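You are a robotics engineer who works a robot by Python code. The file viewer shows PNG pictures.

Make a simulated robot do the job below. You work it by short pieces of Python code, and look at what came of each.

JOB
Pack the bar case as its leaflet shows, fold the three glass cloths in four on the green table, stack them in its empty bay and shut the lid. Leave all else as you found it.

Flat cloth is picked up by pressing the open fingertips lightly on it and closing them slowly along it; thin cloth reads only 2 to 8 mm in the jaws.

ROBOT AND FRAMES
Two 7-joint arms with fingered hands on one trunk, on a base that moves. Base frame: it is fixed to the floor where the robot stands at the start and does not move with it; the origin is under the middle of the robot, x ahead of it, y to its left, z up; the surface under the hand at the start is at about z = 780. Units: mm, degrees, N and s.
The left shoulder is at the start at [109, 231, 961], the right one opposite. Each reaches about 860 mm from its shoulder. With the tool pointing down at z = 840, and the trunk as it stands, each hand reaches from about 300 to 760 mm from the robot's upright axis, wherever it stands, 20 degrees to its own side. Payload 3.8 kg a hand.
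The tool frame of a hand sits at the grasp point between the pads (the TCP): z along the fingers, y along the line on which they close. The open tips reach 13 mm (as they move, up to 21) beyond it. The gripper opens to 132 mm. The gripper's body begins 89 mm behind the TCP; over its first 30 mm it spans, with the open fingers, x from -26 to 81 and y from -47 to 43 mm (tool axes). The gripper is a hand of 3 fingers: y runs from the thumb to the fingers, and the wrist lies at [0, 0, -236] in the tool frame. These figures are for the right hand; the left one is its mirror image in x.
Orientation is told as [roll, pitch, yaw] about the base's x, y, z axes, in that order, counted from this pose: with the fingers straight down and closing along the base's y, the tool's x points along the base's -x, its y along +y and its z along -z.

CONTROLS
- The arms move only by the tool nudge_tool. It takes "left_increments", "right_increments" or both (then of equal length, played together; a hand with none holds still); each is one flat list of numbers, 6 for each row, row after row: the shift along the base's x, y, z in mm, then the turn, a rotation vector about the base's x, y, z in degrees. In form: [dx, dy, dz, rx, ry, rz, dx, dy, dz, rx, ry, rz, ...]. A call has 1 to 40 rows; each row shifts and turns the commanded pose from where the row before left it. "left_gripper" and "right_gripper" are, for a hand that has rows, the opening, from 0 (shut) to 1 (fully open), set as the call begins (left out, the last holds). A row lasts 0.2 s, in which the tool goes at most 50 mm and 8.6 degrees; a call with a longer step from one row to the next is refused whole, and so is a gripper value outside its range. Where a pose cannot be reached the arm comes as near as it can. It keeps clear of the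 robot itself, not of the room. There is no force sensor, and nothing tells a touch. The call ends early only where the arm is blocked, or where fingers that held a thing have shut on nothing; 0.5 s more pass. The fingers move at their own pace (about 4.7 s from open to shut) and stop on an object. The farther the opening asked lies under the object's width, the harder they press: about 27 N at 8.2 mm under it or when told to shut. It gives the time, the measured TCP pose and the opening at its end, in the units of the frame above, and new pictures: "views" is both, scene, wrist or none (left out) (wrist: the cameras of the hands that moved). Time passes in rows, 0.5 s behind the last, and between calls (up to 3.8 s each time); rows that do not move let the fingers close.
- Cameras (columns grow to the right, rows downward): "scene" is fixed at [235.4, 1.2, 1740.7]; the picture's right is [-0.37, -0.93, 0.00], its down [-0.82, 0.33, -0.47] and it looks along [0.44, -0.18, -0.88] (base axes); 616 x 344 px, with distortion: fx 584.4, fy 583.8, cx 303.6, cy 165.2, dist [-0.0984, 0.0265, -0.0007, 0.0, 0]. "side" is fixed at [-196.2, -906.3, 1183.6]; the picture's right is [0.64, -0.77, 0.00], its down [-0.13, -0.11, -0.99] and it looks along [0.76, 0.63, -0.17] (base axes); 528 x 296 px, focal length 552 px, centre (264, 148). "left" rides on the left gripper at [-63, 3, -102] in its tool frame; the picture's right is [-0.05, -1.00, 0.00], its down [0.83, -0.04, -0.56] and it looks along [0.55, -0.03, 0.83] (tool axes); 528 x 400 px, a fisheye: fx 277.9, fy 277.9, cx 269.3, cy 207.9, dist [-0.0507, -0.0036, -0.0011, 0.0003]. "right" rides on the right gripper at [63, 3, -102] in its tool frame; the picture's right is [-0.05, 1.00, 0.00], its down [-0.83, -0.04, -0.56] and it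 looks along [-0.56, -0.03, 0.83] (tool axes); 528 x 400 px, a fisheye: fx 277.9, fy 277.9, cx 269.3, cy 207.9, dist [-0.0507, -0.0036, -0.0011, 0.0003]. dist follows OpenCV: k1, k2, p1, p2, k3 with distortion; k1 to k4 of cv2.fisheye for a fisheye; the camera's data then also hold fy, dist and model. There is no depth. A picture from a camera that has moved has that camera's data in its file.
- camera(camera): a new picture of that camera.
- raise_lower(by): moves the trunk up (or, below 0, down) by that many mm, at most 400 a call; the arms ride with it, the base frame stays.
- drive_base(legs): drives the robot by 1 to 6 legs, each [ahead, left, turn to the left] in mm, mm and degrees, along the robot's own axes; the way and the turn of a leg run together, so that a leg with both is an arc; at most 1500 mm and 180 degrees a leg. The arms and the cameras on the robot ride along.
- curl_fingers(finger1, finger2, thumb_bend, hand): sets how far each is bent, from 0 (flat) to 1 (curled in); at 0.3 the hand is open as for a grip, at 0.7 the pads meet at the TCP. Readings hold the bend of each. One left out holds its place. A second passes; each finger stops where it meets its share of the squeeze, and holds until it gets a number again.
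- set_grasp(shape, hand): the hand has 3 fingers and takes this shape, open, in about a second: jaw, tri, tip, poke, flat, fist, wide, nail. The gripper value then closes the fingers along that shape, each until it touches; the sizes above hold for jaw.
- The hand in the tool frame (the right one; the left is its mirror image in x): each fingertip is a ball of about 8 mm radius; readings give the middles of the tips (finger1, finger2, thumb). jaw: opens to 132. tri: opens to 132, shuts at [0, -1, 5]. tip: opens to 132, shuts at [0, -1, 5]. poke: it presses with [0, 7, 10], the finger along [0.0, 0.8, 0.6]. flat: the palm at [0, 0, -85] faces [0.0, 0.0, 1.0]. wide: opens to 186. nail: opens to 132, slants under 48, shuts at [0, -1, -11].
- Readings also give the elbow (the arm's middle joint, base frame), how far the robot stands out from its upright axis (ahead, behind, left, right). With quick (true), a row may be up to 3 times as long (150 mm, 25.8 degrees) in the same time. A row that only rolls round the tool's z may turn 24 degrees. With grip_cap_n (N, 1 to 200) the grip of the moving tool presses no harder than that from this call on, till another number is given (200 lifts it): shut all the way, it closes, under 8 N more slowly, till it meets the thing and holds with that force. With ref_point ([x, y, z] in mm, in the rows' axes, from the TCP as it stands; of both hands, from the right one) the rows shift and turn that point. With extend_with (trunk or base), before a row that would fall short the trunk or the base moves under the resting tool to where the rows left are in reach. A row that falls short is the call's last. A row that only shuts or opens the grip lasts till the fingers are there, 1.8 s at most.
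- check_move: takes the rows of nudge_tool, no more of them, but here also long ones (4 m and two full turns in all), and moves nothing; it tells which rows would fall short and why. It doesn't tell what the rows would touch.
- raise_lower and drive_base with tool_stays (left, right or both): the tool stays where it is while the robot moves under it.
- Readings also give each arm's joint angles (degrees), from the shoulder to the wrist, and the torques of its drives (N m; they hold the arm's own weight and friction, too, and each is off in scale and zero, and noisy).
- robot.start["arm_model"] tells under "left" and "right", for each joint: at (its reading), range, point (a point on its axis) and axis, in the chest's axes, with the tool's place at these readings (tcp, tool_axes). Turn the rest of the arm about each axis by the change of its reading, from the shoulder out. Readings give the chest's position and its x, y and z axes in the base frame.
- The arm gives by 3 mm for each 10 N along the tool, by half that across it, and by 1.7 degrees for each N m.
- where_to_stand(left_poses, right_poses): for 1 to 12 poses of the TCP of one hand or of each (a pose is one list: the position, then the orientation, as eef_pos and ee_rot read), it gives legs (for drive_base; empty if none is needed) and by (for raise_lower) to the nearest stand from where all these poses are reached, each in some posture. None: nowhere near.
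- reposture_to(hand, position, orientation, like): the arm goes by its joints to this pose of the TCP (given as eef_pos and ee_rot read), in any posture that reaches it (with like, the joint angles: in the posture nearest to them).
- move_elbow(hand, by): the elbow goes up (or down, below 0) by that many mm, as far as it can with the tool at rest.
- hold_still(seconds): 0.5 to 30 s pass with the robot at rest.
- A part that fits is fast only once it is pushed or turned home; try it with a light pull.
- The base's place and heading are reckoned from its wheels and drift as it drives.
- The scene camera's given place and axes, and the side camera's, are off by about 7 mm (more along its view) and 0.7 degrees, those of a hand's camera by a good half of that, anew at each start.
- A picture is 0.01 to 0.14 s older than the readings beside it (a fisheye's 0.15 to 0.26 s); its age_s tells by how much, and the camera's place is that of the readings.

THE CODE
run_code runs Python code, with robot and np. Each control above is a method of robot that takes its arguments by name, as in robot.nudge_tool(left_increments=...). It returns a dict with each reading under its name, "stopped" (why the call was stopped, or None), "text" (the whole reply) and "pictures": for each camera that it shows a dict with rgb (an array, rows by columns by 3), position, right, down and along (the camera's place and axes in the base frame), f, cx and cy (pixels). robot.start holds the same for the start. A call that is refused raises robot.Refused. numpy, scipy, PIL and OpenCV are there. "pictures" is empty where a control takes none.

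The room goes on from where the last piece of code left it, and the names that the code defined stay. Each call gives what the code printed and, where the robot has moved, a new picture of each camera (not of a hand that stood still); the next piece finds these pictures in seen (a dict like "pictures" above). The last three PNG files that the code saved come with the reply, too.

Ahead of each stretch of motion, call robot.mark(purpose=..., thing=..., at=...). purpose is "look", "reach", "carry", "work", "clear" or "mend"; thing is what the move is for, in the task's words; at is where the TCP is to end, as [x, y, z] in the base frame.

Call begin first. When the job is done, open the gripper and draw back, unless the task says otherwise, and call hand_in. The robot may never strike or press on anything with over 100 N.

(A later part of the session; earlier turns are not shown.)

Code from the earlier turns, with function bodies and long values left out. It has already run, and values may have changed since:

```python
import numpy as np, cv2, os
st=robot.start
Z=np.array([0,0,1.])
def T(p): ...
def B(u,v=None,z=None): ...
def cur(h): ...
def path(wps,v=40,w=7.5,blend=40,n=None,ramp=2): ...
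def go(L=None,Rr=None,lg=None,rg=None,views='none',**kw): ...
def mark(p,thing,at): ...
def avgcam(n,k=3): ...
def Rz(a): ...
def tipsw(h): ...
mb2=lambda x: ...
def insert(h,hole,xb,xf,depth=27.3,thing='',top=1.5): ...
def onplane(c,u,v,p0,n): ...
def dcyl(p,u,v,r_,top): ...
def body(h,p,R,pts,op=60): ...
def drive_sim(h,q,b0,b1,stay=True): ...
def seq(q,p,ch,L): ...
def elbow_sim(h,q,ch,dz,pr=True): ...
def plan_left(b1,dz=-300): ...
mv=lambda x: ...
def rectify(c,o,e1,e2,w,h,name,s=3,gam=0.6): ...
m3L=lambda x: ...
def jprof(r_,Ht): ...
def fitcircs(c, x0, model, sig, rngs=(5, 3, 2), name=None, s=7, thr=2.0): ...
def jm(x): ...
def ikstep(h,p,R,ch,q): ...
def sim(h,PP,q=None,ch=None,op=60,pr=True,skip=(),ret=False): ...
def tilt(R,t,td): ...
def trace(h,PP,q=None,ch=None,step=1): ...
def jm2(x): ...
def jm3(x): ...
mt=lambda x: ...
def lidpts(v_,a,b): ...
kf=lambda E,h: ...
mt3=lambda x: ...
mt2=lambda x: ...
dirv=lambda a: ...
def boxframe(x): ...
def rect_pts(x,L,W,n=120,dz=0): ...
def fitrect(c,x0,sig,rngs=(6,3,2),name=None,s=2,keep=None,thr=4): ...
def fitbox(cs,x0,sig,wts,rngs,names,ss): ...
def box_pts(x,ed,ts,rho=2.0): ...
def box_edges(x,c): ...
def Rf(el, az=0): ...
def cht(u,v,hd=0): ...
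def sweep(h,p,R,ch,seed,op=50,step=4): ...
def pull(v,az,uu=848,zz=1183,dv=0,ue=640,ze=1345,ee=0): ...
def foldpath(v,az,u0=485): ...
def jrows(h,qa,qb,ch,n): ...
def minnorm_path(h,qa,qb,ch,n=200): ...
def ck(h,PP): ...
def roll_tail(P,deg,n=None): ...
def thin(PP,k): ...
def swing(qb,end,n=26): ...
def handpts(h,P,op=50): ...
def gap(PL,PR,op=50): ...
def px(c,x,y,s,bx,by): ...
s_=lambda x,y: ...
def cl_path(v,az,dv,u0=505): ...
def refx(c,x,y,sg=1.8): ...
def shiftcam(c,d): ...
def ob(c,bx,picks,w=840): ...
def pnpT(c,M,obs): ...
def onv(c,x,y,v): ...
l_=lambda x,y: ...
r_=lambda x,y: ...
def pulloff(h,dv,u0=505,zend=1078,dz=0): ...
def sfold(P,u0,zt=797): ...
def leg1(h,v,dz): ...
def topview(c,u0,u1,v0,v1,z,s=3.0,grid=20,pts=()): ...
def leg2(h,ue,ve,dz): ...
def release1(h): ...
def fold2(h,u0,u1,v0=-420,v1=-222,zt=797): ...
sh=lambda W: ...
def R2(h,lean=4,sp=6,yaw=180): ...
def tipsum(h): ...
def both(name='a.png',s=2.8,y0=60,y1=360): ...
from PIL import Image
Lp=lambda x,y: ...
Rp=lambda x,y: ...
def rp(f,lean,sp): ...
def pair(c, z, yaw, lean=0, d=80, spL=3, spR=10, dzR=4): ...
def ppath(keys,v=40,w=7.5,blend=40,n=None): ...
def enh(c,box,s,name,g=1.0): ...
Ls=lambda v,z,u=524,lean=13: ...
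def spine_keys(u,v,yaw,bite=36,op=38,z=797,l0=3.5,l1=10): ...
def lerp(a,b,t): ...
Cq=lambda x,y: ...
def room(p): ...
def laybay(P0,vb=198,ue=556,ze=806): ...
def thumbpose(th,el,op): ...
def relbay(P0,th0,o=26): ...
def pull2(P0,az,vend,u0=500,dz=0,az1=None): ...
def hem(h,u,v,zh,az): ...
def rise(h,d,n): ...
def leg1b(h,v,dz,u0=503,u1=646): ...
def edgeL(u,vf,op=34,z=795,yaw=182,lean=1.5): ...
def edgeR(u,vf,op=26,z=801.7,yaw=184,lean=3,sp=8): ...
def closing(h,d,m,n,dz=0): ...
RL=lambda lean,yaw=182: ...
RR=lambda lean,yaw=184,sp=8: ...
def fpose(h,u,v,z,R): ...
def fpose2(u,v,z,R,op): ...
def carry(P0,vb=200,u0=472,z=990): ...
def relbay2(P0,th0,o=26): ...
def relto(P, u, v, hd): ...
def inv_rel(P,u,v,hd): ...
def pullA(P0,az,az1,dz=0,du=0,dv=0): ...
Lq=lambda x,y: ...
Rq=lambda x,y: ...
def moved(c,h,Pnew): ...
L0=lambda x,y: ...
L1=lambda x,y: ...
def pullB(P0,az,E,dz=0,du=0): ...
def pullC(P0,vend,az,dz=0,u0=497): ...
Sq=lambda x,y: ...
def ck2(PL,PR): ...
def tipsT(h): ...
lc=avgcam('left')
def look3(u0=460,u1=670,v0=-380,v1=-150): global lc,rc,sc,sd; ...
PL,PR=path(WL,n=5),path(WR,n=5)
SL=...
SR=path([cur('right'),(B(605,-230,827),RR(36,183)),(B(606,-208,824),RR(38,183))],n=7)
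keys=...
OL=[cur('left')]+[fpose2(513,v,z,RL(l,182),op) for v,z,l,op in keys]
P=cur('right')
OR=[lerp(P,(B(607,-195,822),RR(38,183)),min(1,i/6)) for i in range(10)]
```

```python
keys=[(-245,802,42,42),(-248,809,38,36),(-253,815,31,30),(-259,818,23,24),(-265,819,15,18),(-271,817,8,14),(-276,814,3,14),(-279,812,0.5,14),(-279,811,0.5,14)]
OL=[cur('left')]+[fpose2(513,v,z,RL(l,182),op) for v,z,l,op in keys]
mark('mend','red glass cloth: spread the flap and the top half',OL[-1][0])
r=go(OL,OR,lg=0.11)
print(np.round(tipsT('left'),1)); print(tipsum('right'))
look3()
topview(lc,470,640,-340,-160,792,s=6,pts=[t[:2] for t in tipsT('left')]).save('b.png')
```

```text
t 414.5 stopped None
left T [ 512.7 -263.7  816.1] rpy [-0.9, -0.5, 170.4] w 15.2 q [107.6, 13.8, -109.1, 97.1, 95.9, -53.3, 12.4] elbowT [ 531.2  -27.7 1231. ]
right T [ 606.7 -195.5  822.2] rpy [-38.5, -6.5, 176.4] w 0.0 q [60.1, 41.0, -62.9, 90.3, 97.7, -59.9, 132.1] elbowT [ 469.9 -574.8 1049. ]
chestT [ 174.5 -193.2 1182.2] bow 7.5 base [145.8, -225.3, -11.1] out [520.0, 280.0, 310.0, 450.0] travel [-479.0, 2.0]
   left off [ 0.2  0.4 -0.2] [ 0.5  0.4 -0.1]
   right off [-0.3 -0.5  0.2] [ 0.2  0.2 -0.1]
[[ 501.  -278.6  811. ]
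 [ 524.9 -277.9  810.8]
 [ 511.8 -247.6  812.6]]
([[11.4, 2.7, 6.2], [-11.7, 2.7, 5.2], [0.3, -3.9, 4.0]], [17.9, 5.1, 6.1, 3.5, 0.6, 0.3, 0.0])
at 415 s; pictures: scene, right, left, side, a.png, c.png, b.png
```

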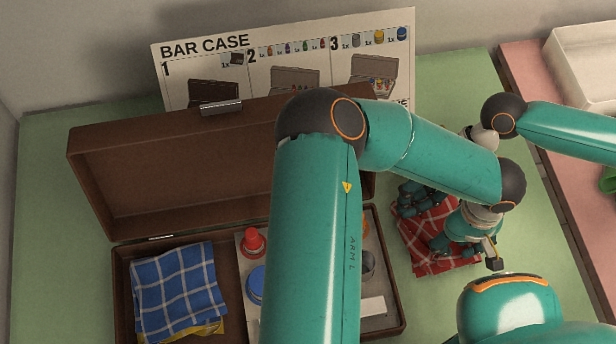

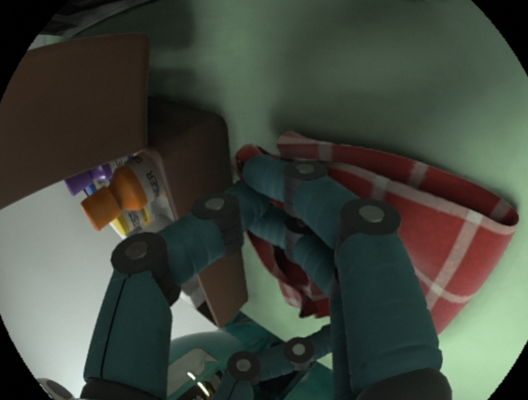

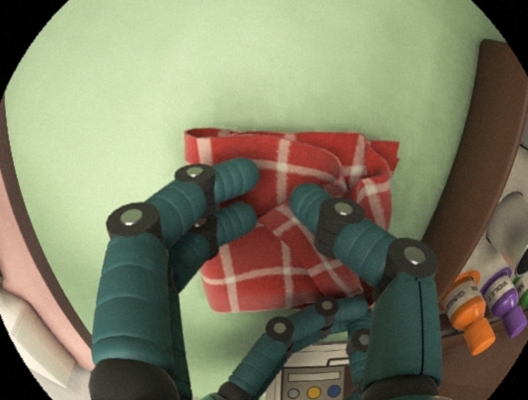

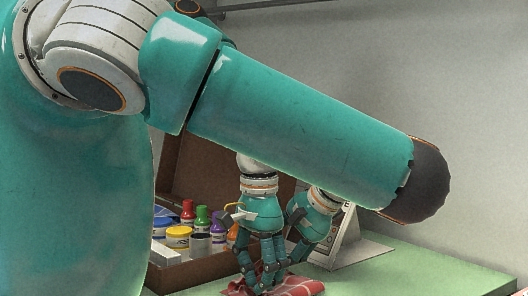

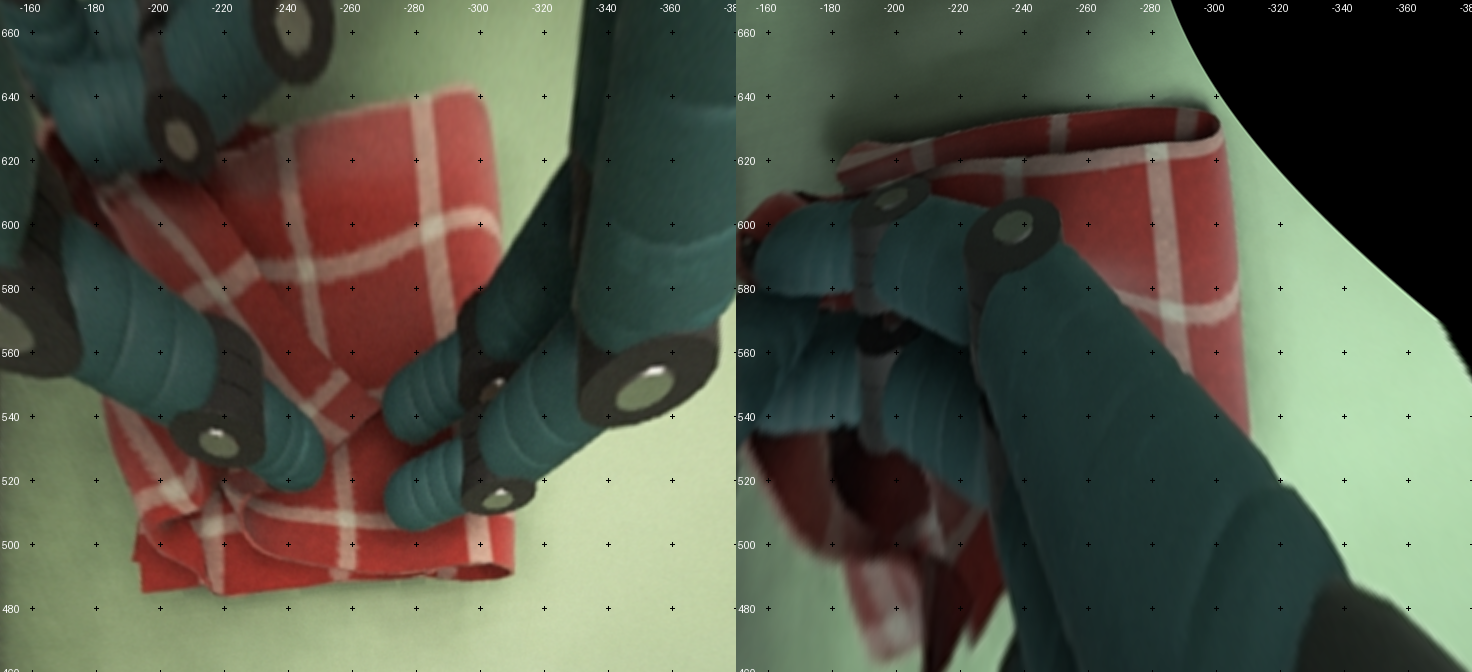

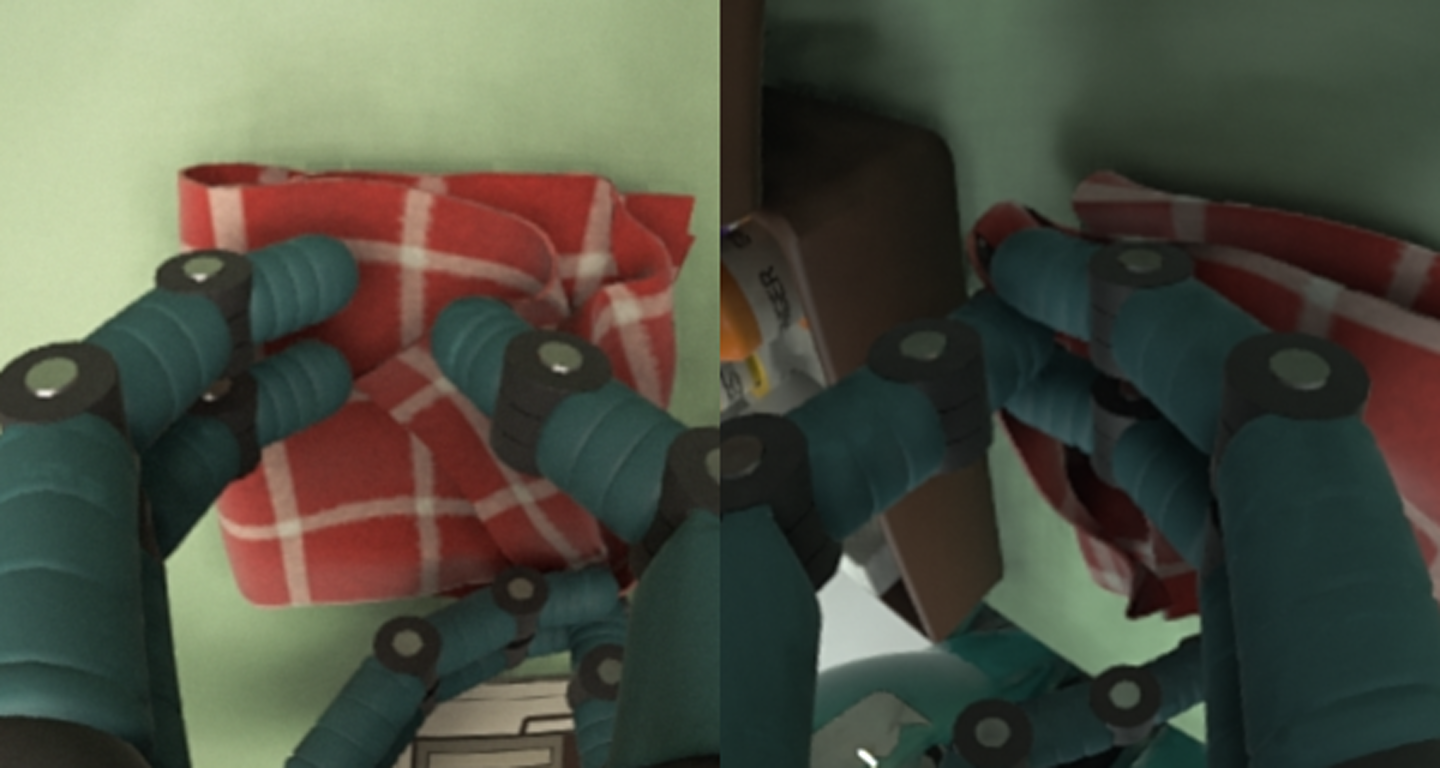

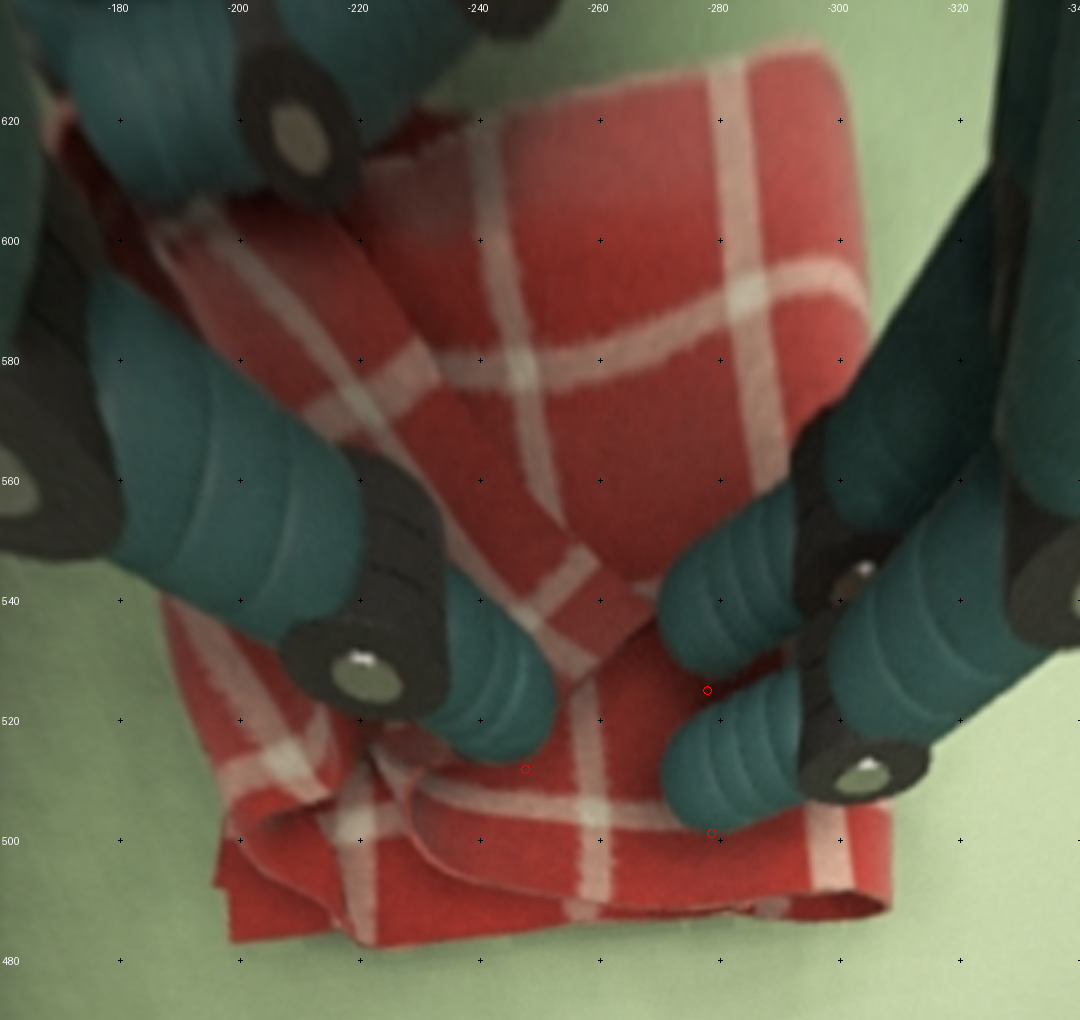

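```python
def spread(th,fg,z,lean=0.5,sp=0):
    # thumb and finger centres given as (u,v); z = finger ball height
    d=np.array(th,float)-np.array(fg,float); L=np.linalg.norm(d); yaw=180+np.degrees(np.arctan2(-d[0],d[1])); op=L-17
    R=Rz(yaw-180)@R2('left',lean,sp,180)
    return fpose2(fg[0],fg[1],z,R,op),op,yaw
for (th0,fg0,th1,fg1) in [((537,-252),(541,-283),(515,-205),(538,-318)),((534,-250),(536,-281),(520,-205),(536,-316))]:
  for spl in (0,4):
    a,o0,y0=spread(th0,fg0,794.5,sp=spl); b,o1,y1=spread(th1,fg1,794.5,sp=spl)
    print('op',round(o0),round(o1),'yaw',round(y0),round(y1),'spl',spl)
    for lean,sp,pos in [(38,8,(607,-195,822)),(38,16,(610,-192,822)),(38,22,(610,-192,822)),(45,16,(610,-190,822)),(30,16,(610,-192,822)),(38,16,(612,-188,835))]:
        PRr=(B(*pos),RR(lean,183,sp)); q,PT,em,best=sim('right',path([cur('right'),PRr]),op=0,pr=False,ret=True)
        ga=[]
        for P,o in((a,o0),(b,o1)):
            x,rx=handpts('left',P,o); y,ry=handpts('right',PRr,0); ga.append(round((np.linalg.norm(x[:,None]-y[None],axis=2)-rx[:,None]-ry[None]).min()))
        print('  ',lean,sp,pos,'gap',ga,'err',round(em,1),{k:v[:2] for k,v in best.items() if v[0]<35 and k!='table'})
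    sim('left',[cur('left'),a,lerp(a,b,.5),b],op=o1)
```

```text
op 14 98 yaw 187 192 spl 0
   38 8 (607, -195, 822) gap [-5, 10] err 0.0 {'case': (30, 'fing'), 'lid': (29, 'fing')}
   38 16 (610, -192, 822) gap [14, 28] err 0.0 {'case': (27, 'fing'), 'lid': (23, 'fing'), 'leaf': (20, 'cam')}
   38 22 (610, -192, 822) gap [27, 40] err 0.0 {'case': (27, 'fing'), 'lid': (21, 'fing'), 'leaf': (9, 'cam')}
   45 16 (610, -190, 822) gap [17, 32] err 0.0 {'case': (25, 'fing'), 'lid': (26, 'fing'), 'leaf': (16, 'cam')}
   30 16 (610, -192, 822) gap [17, 28] err 0.0 {'case': (24, 'fing'), 'lid': (14, 'fing'), 'leaf': (24, 'cam')}
   38 16 (612, -188, 835) gap [17, 30] err 0.0 {'case': (23, 'fing'), 'lid': (20, 'fing'), 'leaf': (24, 'cam')}
left 3 rows err 0.0 q [ 106.   13. -111.   94.   95.  -52.   20.] elb [ 532.  -28. 1220.] margin [ 64.  36.  36.  50.  67.  62. 152.] dq 4 {'table': (5, 'fing', 3)}
op 14 98 yaw 187 192 spl 4
   38 8 (607, -195, 822) gap [3, 17] err 0.0 {'case': (30, 'fing'), 'lid': (29, 'fing')}
   38 16 (610, -192, 822) gap [23, 36] err 0.0 {'case': (27, 'fing'), 'lid': (23, 'fing'), 'leaf': (20, 'cam')}
   38 22 (610, -192, 822) gap [35, 48] err 0.0 {'case': (27, 'fing'), 'lid': (21, 'fing'), 'leaf': (9, 'cam')}
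   45 16 (610, -190, 822) gap [25, 40] err 0.0 {'case': (25, 'fing'), 'lid': (26, 'fing'), 'leaf': (16, 'cam')}
   30 16 (610, -192, 822) gap [25, 35] err 0.0 {'case': (24, 'fing'), 'lid': (14, 'fing'), 'leaf': (24, 'cam')}
   38 16 (612, -188, 835) gap [26, 39] err 0.0 {'case': (23, 'fing'), 'lid': (20, 'fing'), 'leaf': (24, 'cam')}
left 3 rows err 0.0 q [ 108.   12. -112.   96.   91.  -51.   26.] elb [ 529.  -39. 1228.] margin [ 62.  34.  35.  48.  72.  63. 146.] dq 4 {'table': (4, 'fing', 2)}
op 14 95 yaw 184 188 spl 0
   38 8 (607, -195, 822) gap [-1, 8] err 0.0 {'case': (30, 'fing'), 'lid': (29, 'fing')}
   38 16 (610, -192, 822) gap [18, 26] err 0.0 {'case': (27, 'fing'), 'lid': (23, 'fing'), 'leaf': (20, 'cam')}
   38 22 (610, -192, 822) gap [31, 39] err 0.0 {'case': (27, 'fing'), 'lid': (21, 'fing'), 'leaf': (9, 'cam')}
   45 16 (610, -190, 822) gap [21, 30] err 0.0 {'case': (25, 'fing'), 'lid': (26, 'fing'), 'leaf': (16, 'cam')}
   30 16 (610, -192, 822) gap [21, 26] err 0.0 {'case': (24, 'fing'), 'lid': (14, 'fing'), 'leaf': (24, 'cam')}
   38 16 (612, -188, 835) gap [21, 29] err 0.0 {'case': (23, 'fing'), 'lid': (20, 'fing'), 'leaf': (24, 'cam')}
left 3 rows err 0.0 q [ 106.   13. -111.   94.   95.  -52.   16.] elb [ 532.  -26. 1219.] margin [ 64.  36.  36.  50.  68.  62. 156.] dq 3 {'table': (5, 'fing', 3)}
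op 14 95 yaw 184 188 spl 4
   38 8 (607, -195, 822) gap [7, 16] err 0.0 {'case': (30, 'fing'), 'lid': (29, 'fing')}
   38 16 (610, -192, 822) gap [26, 34] err 0.0 {'case': (27, 'fing'), 'lid': (23, 'fing'), 'leaf': (20, 'cam')}
   38 22 (610, -192, 822) gap [39, 47] err 0.0 {'case': (27, 'fing'), 'lid': (21, 'fing'), 'leaf': (9, 'cam')}
   45 16 (610, -190, 822) gap [29, 38] err 0.0 {'case': (25, 'fing'), 'lid': (26, 'fing'), 'leaf': (16, 'cam')}
   30 16 (610, -192, 822) gap [28, 34] err 0.0 {'case': (24, 'fing'), 'lid': (14, 'fing'), 'leaf': (24, 'cam')}
   38 16 (612, -188, 835) gap [30, 37] err 0.0 {'case': (23, 'fing'), 'lid': (20, 'fing'), 'leaf': (24, 'cam')}
left 3 rows err 0.0 q [ 108.   12. -112.   96.   90.  -51.   23.] elb [ 529.  -37. 1228.] margin [ 62.  35.  35.  48.  73.  64. 149.] dq 3 {'table': (4, 'fing', 2)}
at 415 s; pictures: none, as the robot has not moved
```

```python
a,o0,y0=spread((537,-251),(540,-283),794.5,sp=1); b,o1,y1=spread((518,-203),(538,-320),794.5,sp=1)
PL=path([cur('left'),(a[0]+Z*13,a[1]),a],n=6,blend=8); PR=path([cur('right'),(B(610,-193,823),RR(38,183,15))],n=4)
print(gap(PL,PR,15),o0,o1); print(ck2(PL,PR)[:50])
mark('mend','red glass cloth: spread the flap and the top half',b[0])
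r=go(PL,PR)
print(np.round(tipsT('left'),1)); lc0=avgcam('left')
m=lerp(a,b,0.5); P=cur('left')
r=go([P]+[lerp(a,m,min(1,i/7.5)) for i in range(1,9)],lg=(o0+o1)/2/132)
print(np.round(tipsT('left'),1)); print(tipsum('right'))
look3()
Image.fromarray(np.hstack([np.array(topview(c,470,640,-340,-160,792,s=4.5,pts=[t[:2] for t in tipsT('left')])) for c in (lc0,lc)])).save('b.png')
```

```text
[23 23 23 20 16 15 15] 15.140317359976393 101.69709347747316
every row is in reach
left fingertips at the last 
t 416.0 stopped None
left T [ 538.2 -267.6  800. ] rpy [-0.6, 1.2, 173.8] w 15.2 q [106.2, 12.2, -110.8, 91.7, 95.4, -52.3, 12.7] elbowT [ 530.5  -33.9 1218.9]
right T [ 609.8 -192.5  822.7] rpy [-38.8, -11.5, -179.1] w 0.0 q [62.5, 36.7, -62.5, 81.2, 103.8, -67.6, 125.4] elbowT [ 482.4 -550.9 1049.1]
chestT [ 174.6 -193.3 1182.1] bow 7.5 base [145.8, -225.3, -11.1] out [550.0, 280.0, 310.0, 430.0] travel [-479.0, 2.0]
   left off [-0.2 -0.   0.2] [ 0.1 -0.2 -0. ]
   right off [-0.2  0.5 -0.3] [-0.2 -0.3  0.1]
[[ 527.7 -283.2  794.6]
 [ 551.5 -281.   795.1]
 [ 536.5 -251.6  796.4]]
t 417.7 stopped None
left T [ 533.6 -265.   800.2] rpy [0.0, 1.1, 175.9] w 57.8 q [106.3, 12.9, -111.0, 93.4, 94.5, -51.4, 15.9] elbowT [ 531.5  -29.5 1221.3]
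chestT [ 174.6 -193.1 1182.1] bow 7.5 base [145.8, -225.3, -11.1] out [550.0, 280.0, 310.0, 430.0] travel [-479.0, 2.0]
   left off [ 0.3 -0.2  0.2] [-0.5 -0.1 -0.1]
[[ 526.7 -303.3  794.7]
 [ 551.6 -300.2  795. ]
 [ 528.8 -227.7  796.7]]
([[11.4, 2.7, 6.2], [-11.7, 2.7, 5.2], [0.3, -3.9, 4.0]], [18.9, 4.2, 5.9, 3.3, 0.7, 0.2, 0.0])
at 418 s; pictures: scene, right, left, side, a.png, c.png, b.png
```

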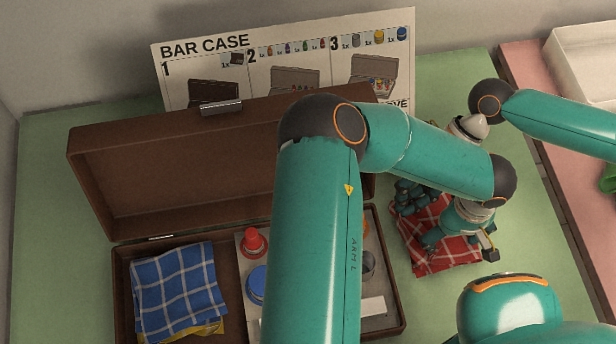

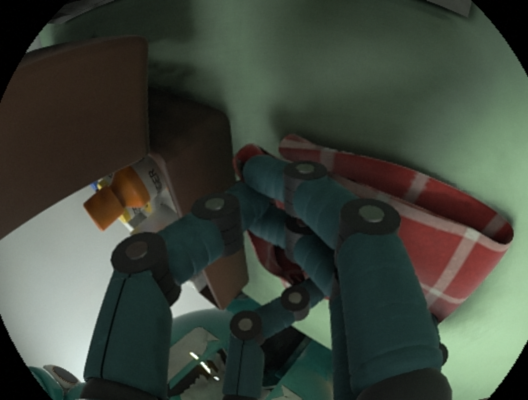

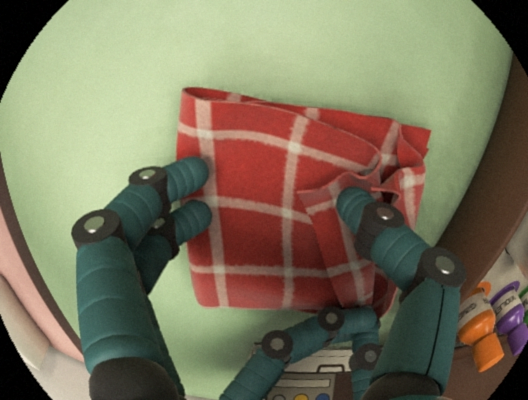

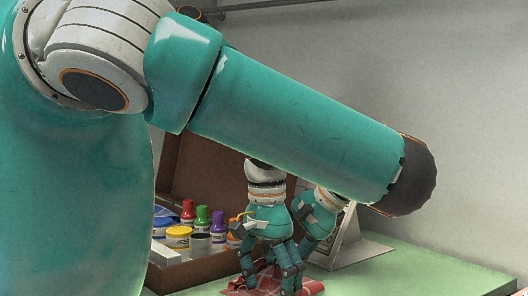

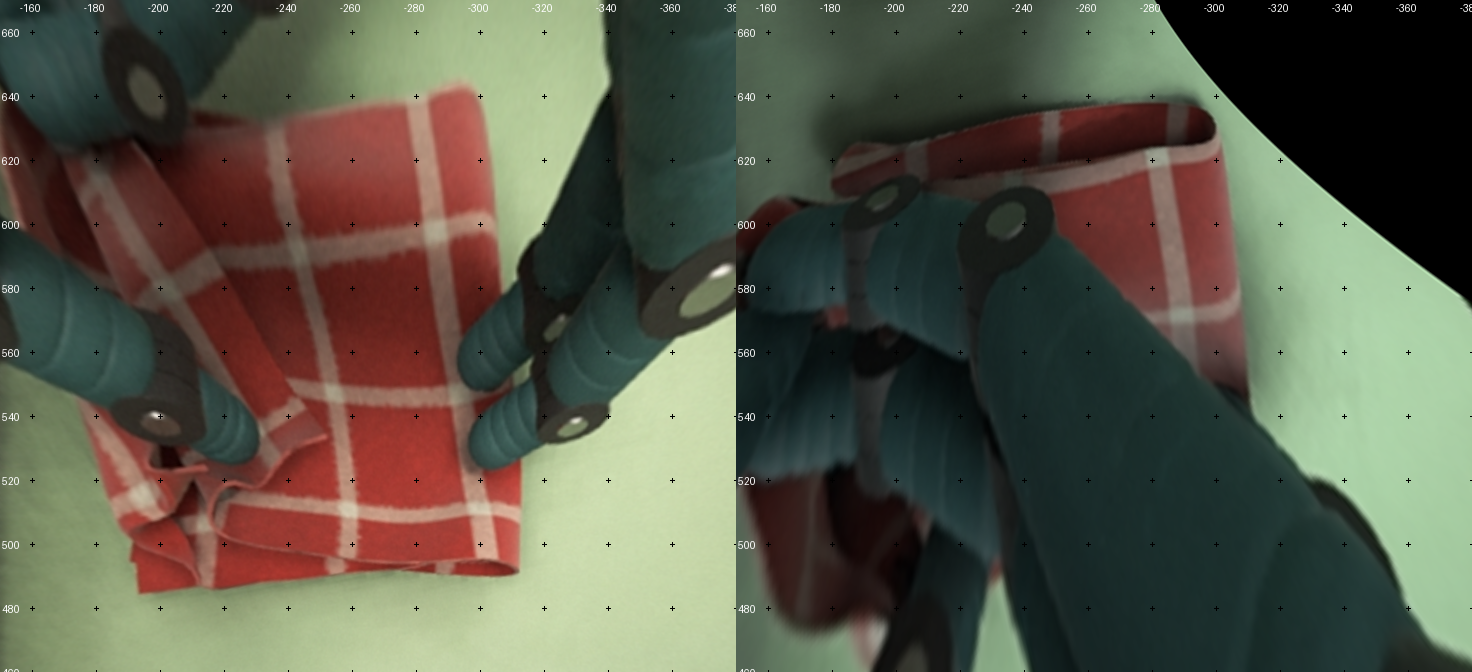

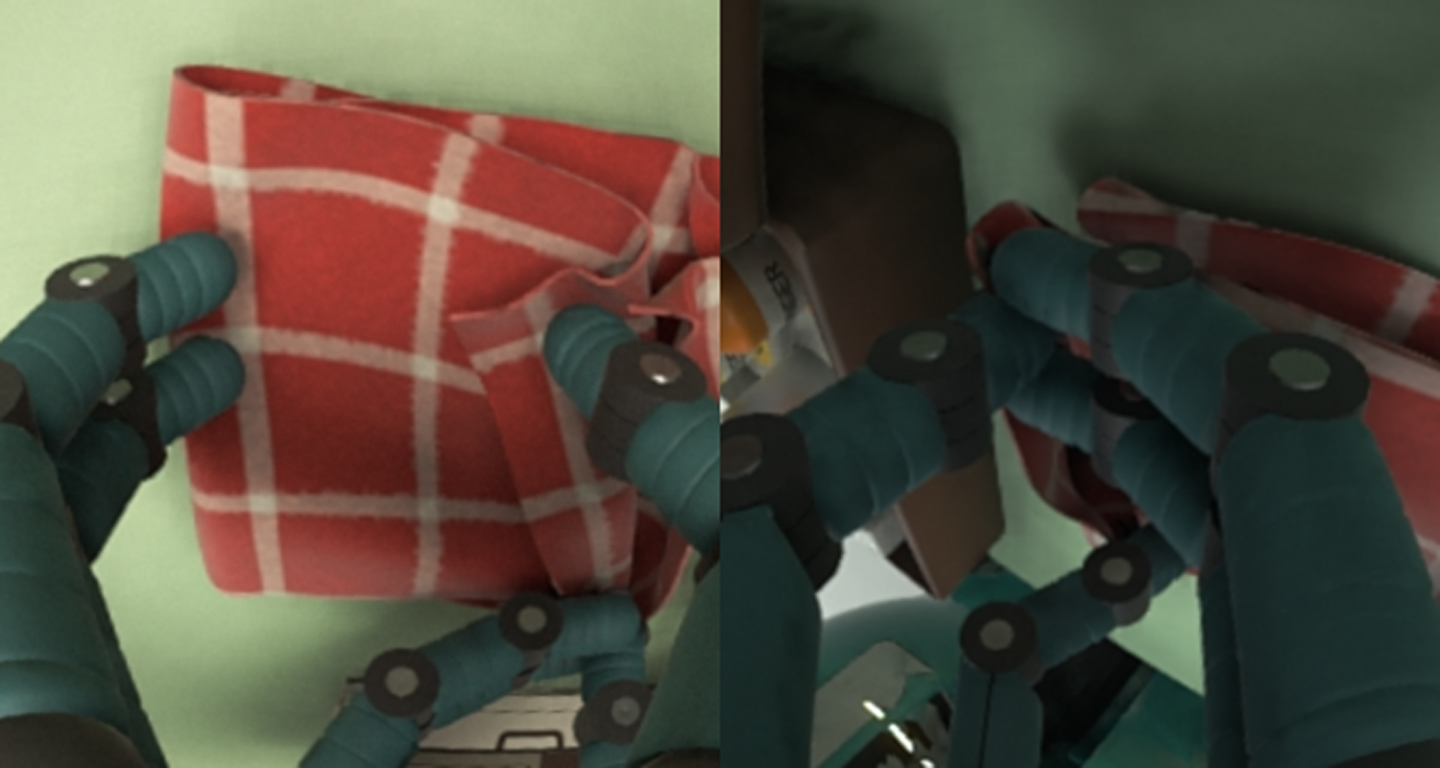

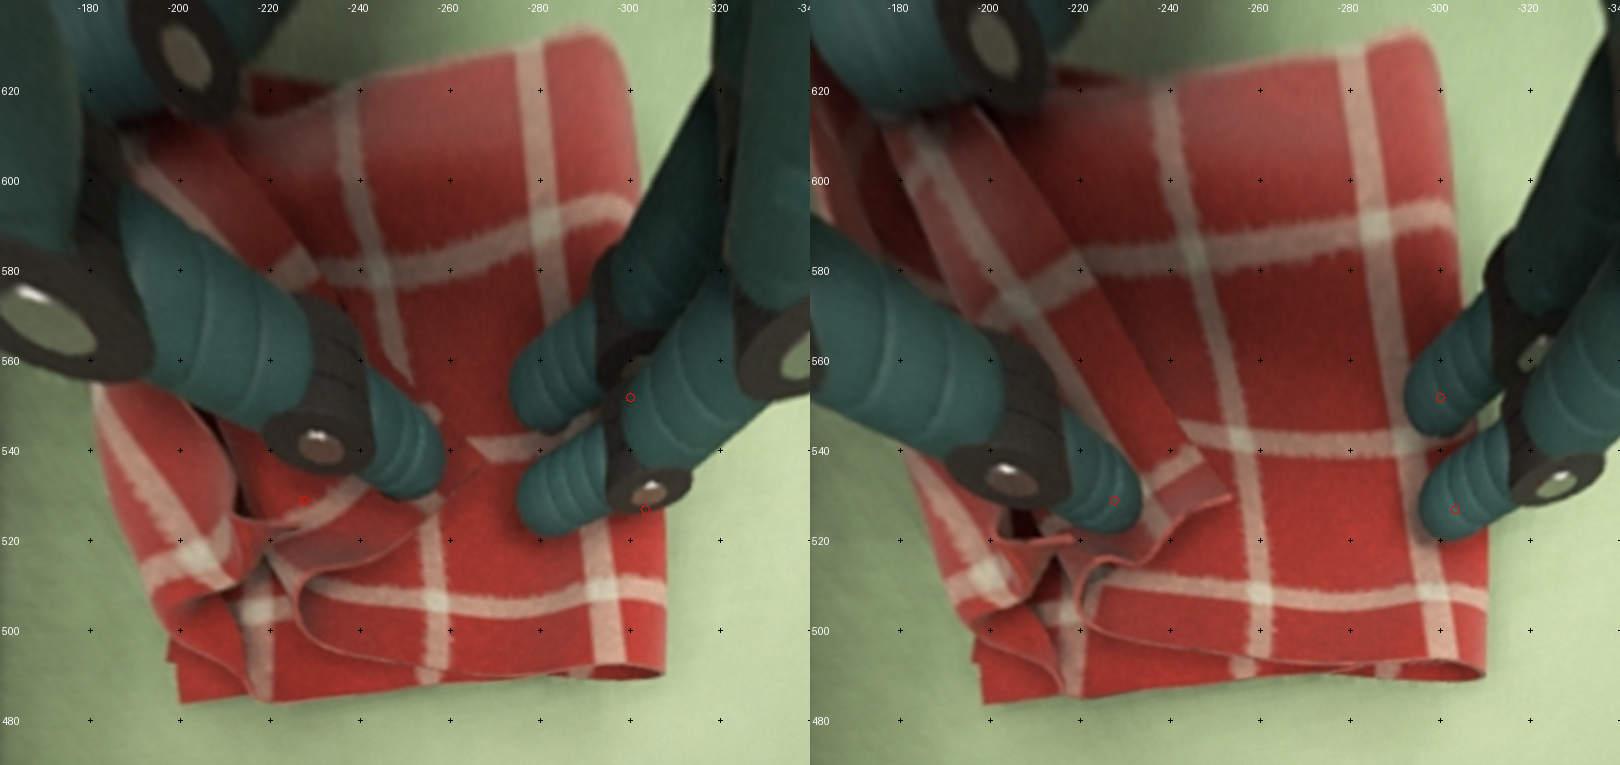

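```python
b,o1,y1=spread((513,-186),(539,-302),793.2,lean=0.9,sp=1)
print(o1,y1,T(b[0]))
P=cur('left'); nrow=(o1-57.8)/132*4.7/0.2
PL=[P]+[lerp(P,b,min(1,i/nrow)) for i in range(1,10)]
print(gap(PL,[cur('right')],80)); sim('left',PL,op=100)
r=go(PL,lg=o1/132)
print(np.round(tipsT('left'),1))
look3()
topview(lc,470,640,-340,-140,792,s=5,pts=[t[:2] for t in tipsT('left')]).save('b.png')
```

```text
101.87808881370864 192.63336193527502 [ 526.  -244.6  799.3]
[20 21 23 25 27 28 31 33 35 35]
left 9 rows err 0.0 q [ 107.   15. -112.   97.   93.  -51.   23.] elb [ 533.  -20. 1227.] margin [ 63.  36.  35.  47.  70.  64. 149.] dq 1 {'table': (4, 'fing', 9), 'case': (32, 'fing', 8)}
t 422.7 stopped None
left T [ 526.4 -245.4  799.5] rpy [-1.0, 1.1, -179.0] w 102.0 q [106.7, 14.8, -112.2, 97.1, 93.3, -51.2, 23.0] elbowT [ 532.7  -20.1 1226. ]
chestT [ 174.6 -193.1 1182.1] bow 7.5 base [145.8, -225.3, -11.1] out [550.0, 280.0, 310.0, 430.0] travel [-479.0, 2.0]
   left off [ 0.3 -0.8  0.2] [ 0.1 -0.1 -0.1]
[[ 527.  -305.3  794. ]
 [ 550.9 -300.1  793.4]
 [ 513.8 -187.3  796.3]]
at 423 s; pictures: scene, left, side, a.png, c.png, b.png
```

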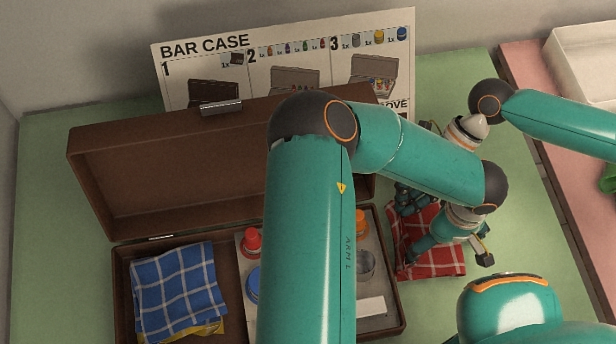

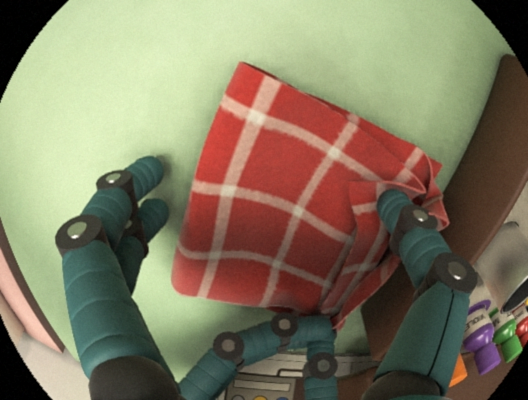

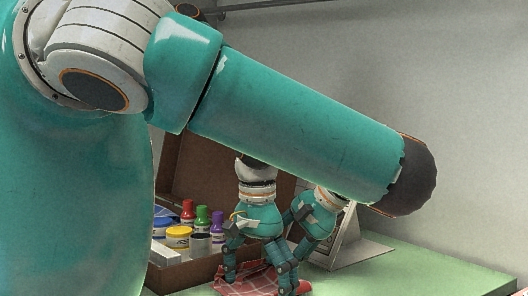

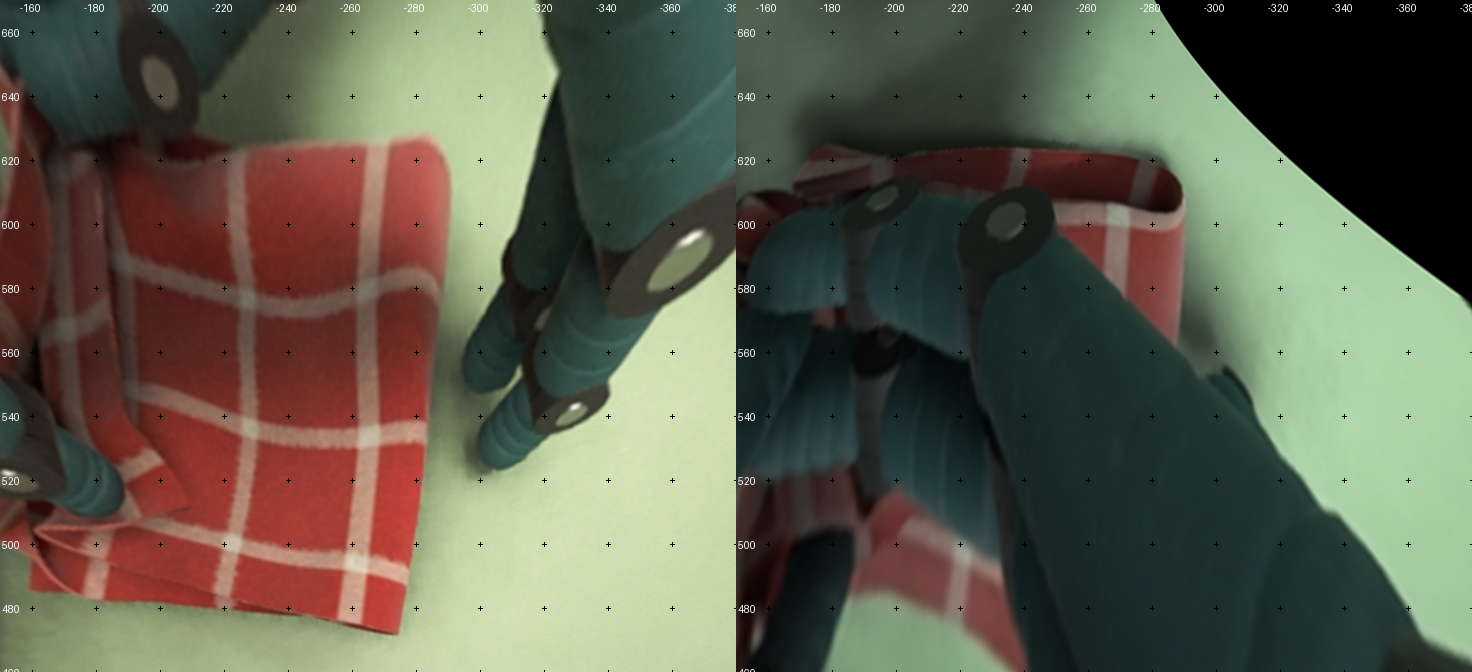

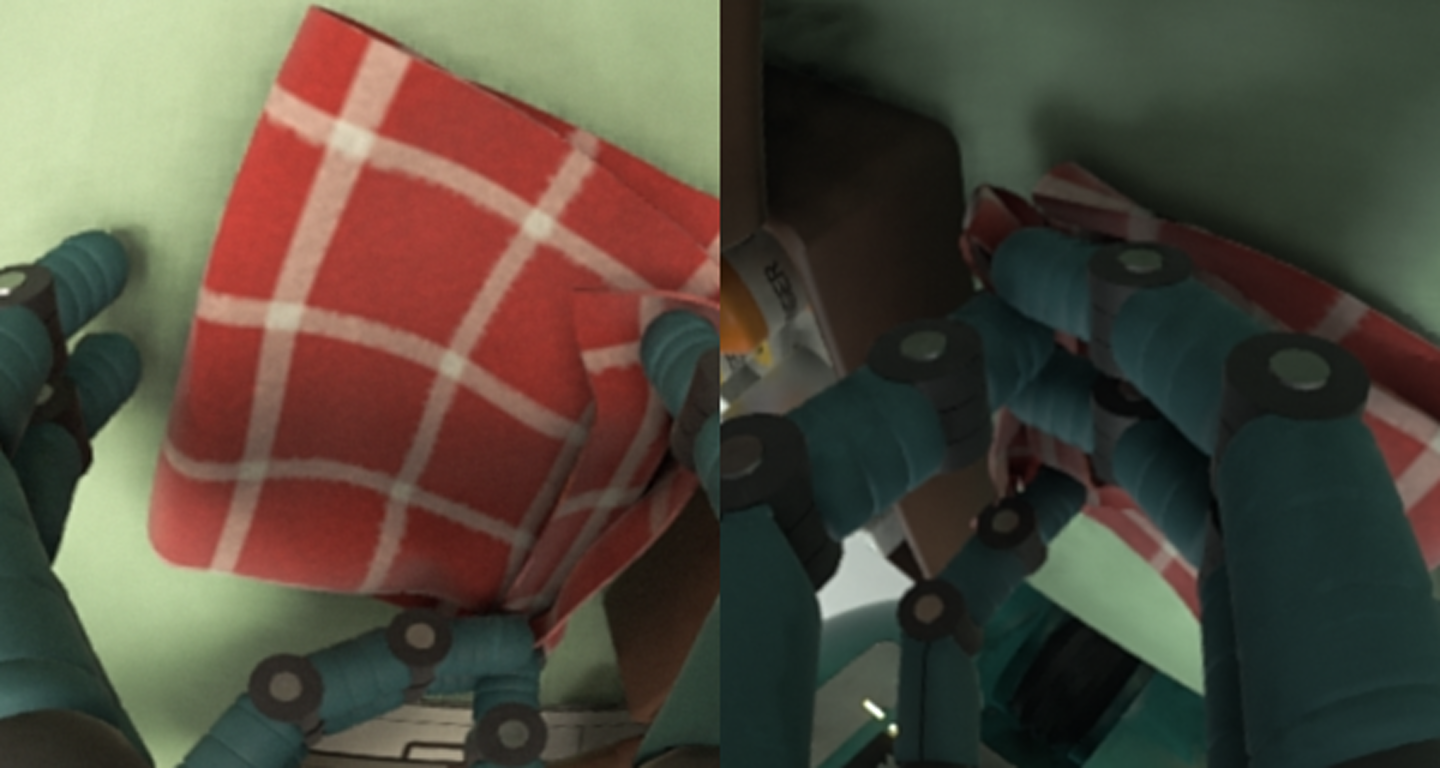

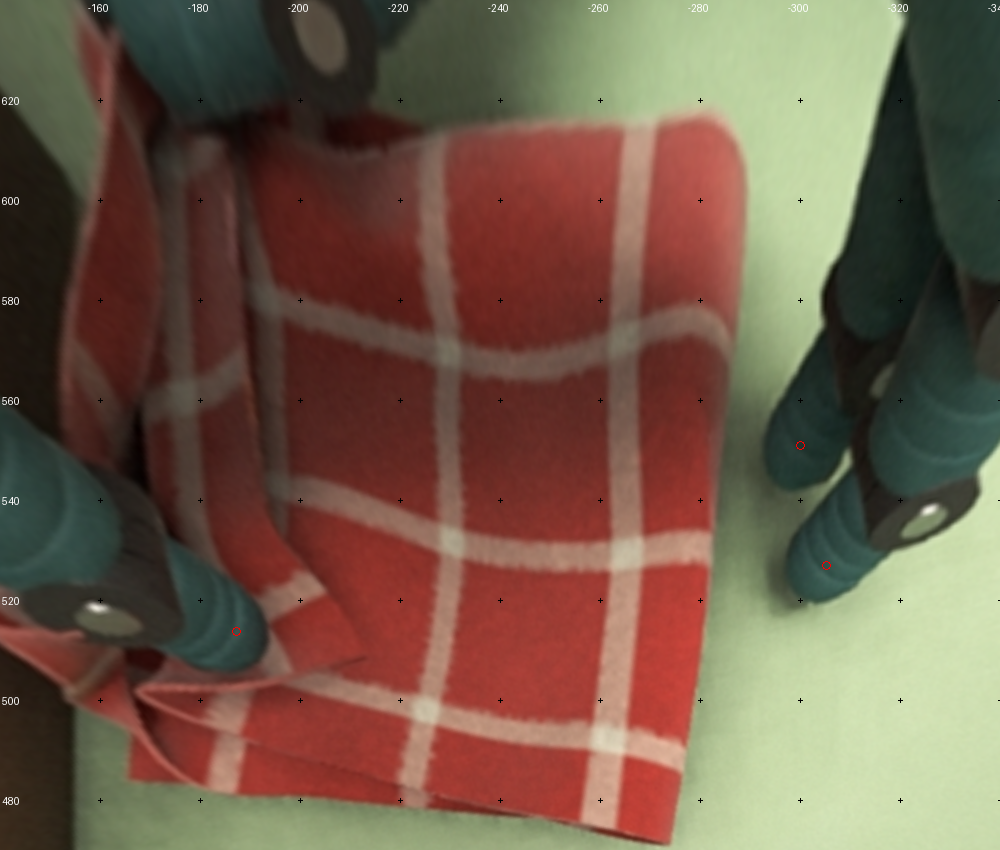

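```python
P=cur('left'); b,o1,y1=spread((533,-243),(548,-361),793.0,lean=0.8,sp=1); print(o1,y1)
PL=path([P,b],n=8)
PR=path([cur('right'),(B(609,-226,828),RR(30,183,12))],n=8)
print(gap(PL,PR,102)); sim('left',PL,op=102); print(ck2(PL,PR)[:50])
print([T(p[0]+p[1]@np.array(st['left_fingertips'][2])).round(1) for p in PL[::2]])
mark('mend','red glass cloth: slide it back from the case',b[0])
r=go(PL,PR)
print(np.round(tipsT('left'),1)); print(tipsum('right'))
look3()
```

```text
101.94956914591998 187.2445068524412
[34 32 28 22 18 14 11 10  9]
left 8 rows err 0.0 q [ 105.    7. -108.   84.   98.  -55.   12.] elb [ 524.  -60. 1205.] margin [ 63.  30.  35.  48.  66.  60. 150.] dq 2 {'table': (3, 'fing', 2), 'case': (35, 'fing', 1)}
every row is in reach
left fingertips at the last 
[array([ 513.8, -187.3,  796.3]), array([ 517. , -196.6,  796.2]), array([ 523.5, -215.4,  796. ]), array([ 530. , -234.2,  795.8]), array([ 533.3, -243.6,  795.7])]
t 425.7 stopped None
left T [ 540.1 -302.   799.2] rpy [-0.9, 0.7, 176.3] w 102.3 q [105.1, 6.7, -108.5, 83.4, 98.8, -55.3, 11.6] elbowT [ 523.3  -59.9 1204.8]
right T [ 609.2 -226.4  828.9] rpy [-30.9, -10.6, 177.9] w 0.0 q [64.6, 41.8, -64.7, 87.9, 99.1, -68.7, 133.2] elbowT [ 481.8 -572.3 1071. ]
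chestT [ 173.9 -193.2 1182.1] bow 7.5 base [145.8, -225.3, -11.1] out [530.0, 280.0, 310.0, 450.0] travel [-479.0, 2.0]
   left off [-0.3  0.6  0.2] [0.1 0.3 0.6]
   right off [ 0.2 -0.4  0.9] [0.4 0.2 0.3]
[[ 535.8 -361.7  793.9]
 [ 560.1 -358.5  793.1]
 [ 532.5 -242.9  795.7]]
([[11.4, 2.7, 6.2], [-11.7, 2.7, 5.2], [0.3, -3.9, 4.0]], [18.1, 5.1, 6.2, 2.5, 0.7, 0.1, -0.0])
at 426 s; pictures: scene, right, left, side, a.png, b.png, c.png
```

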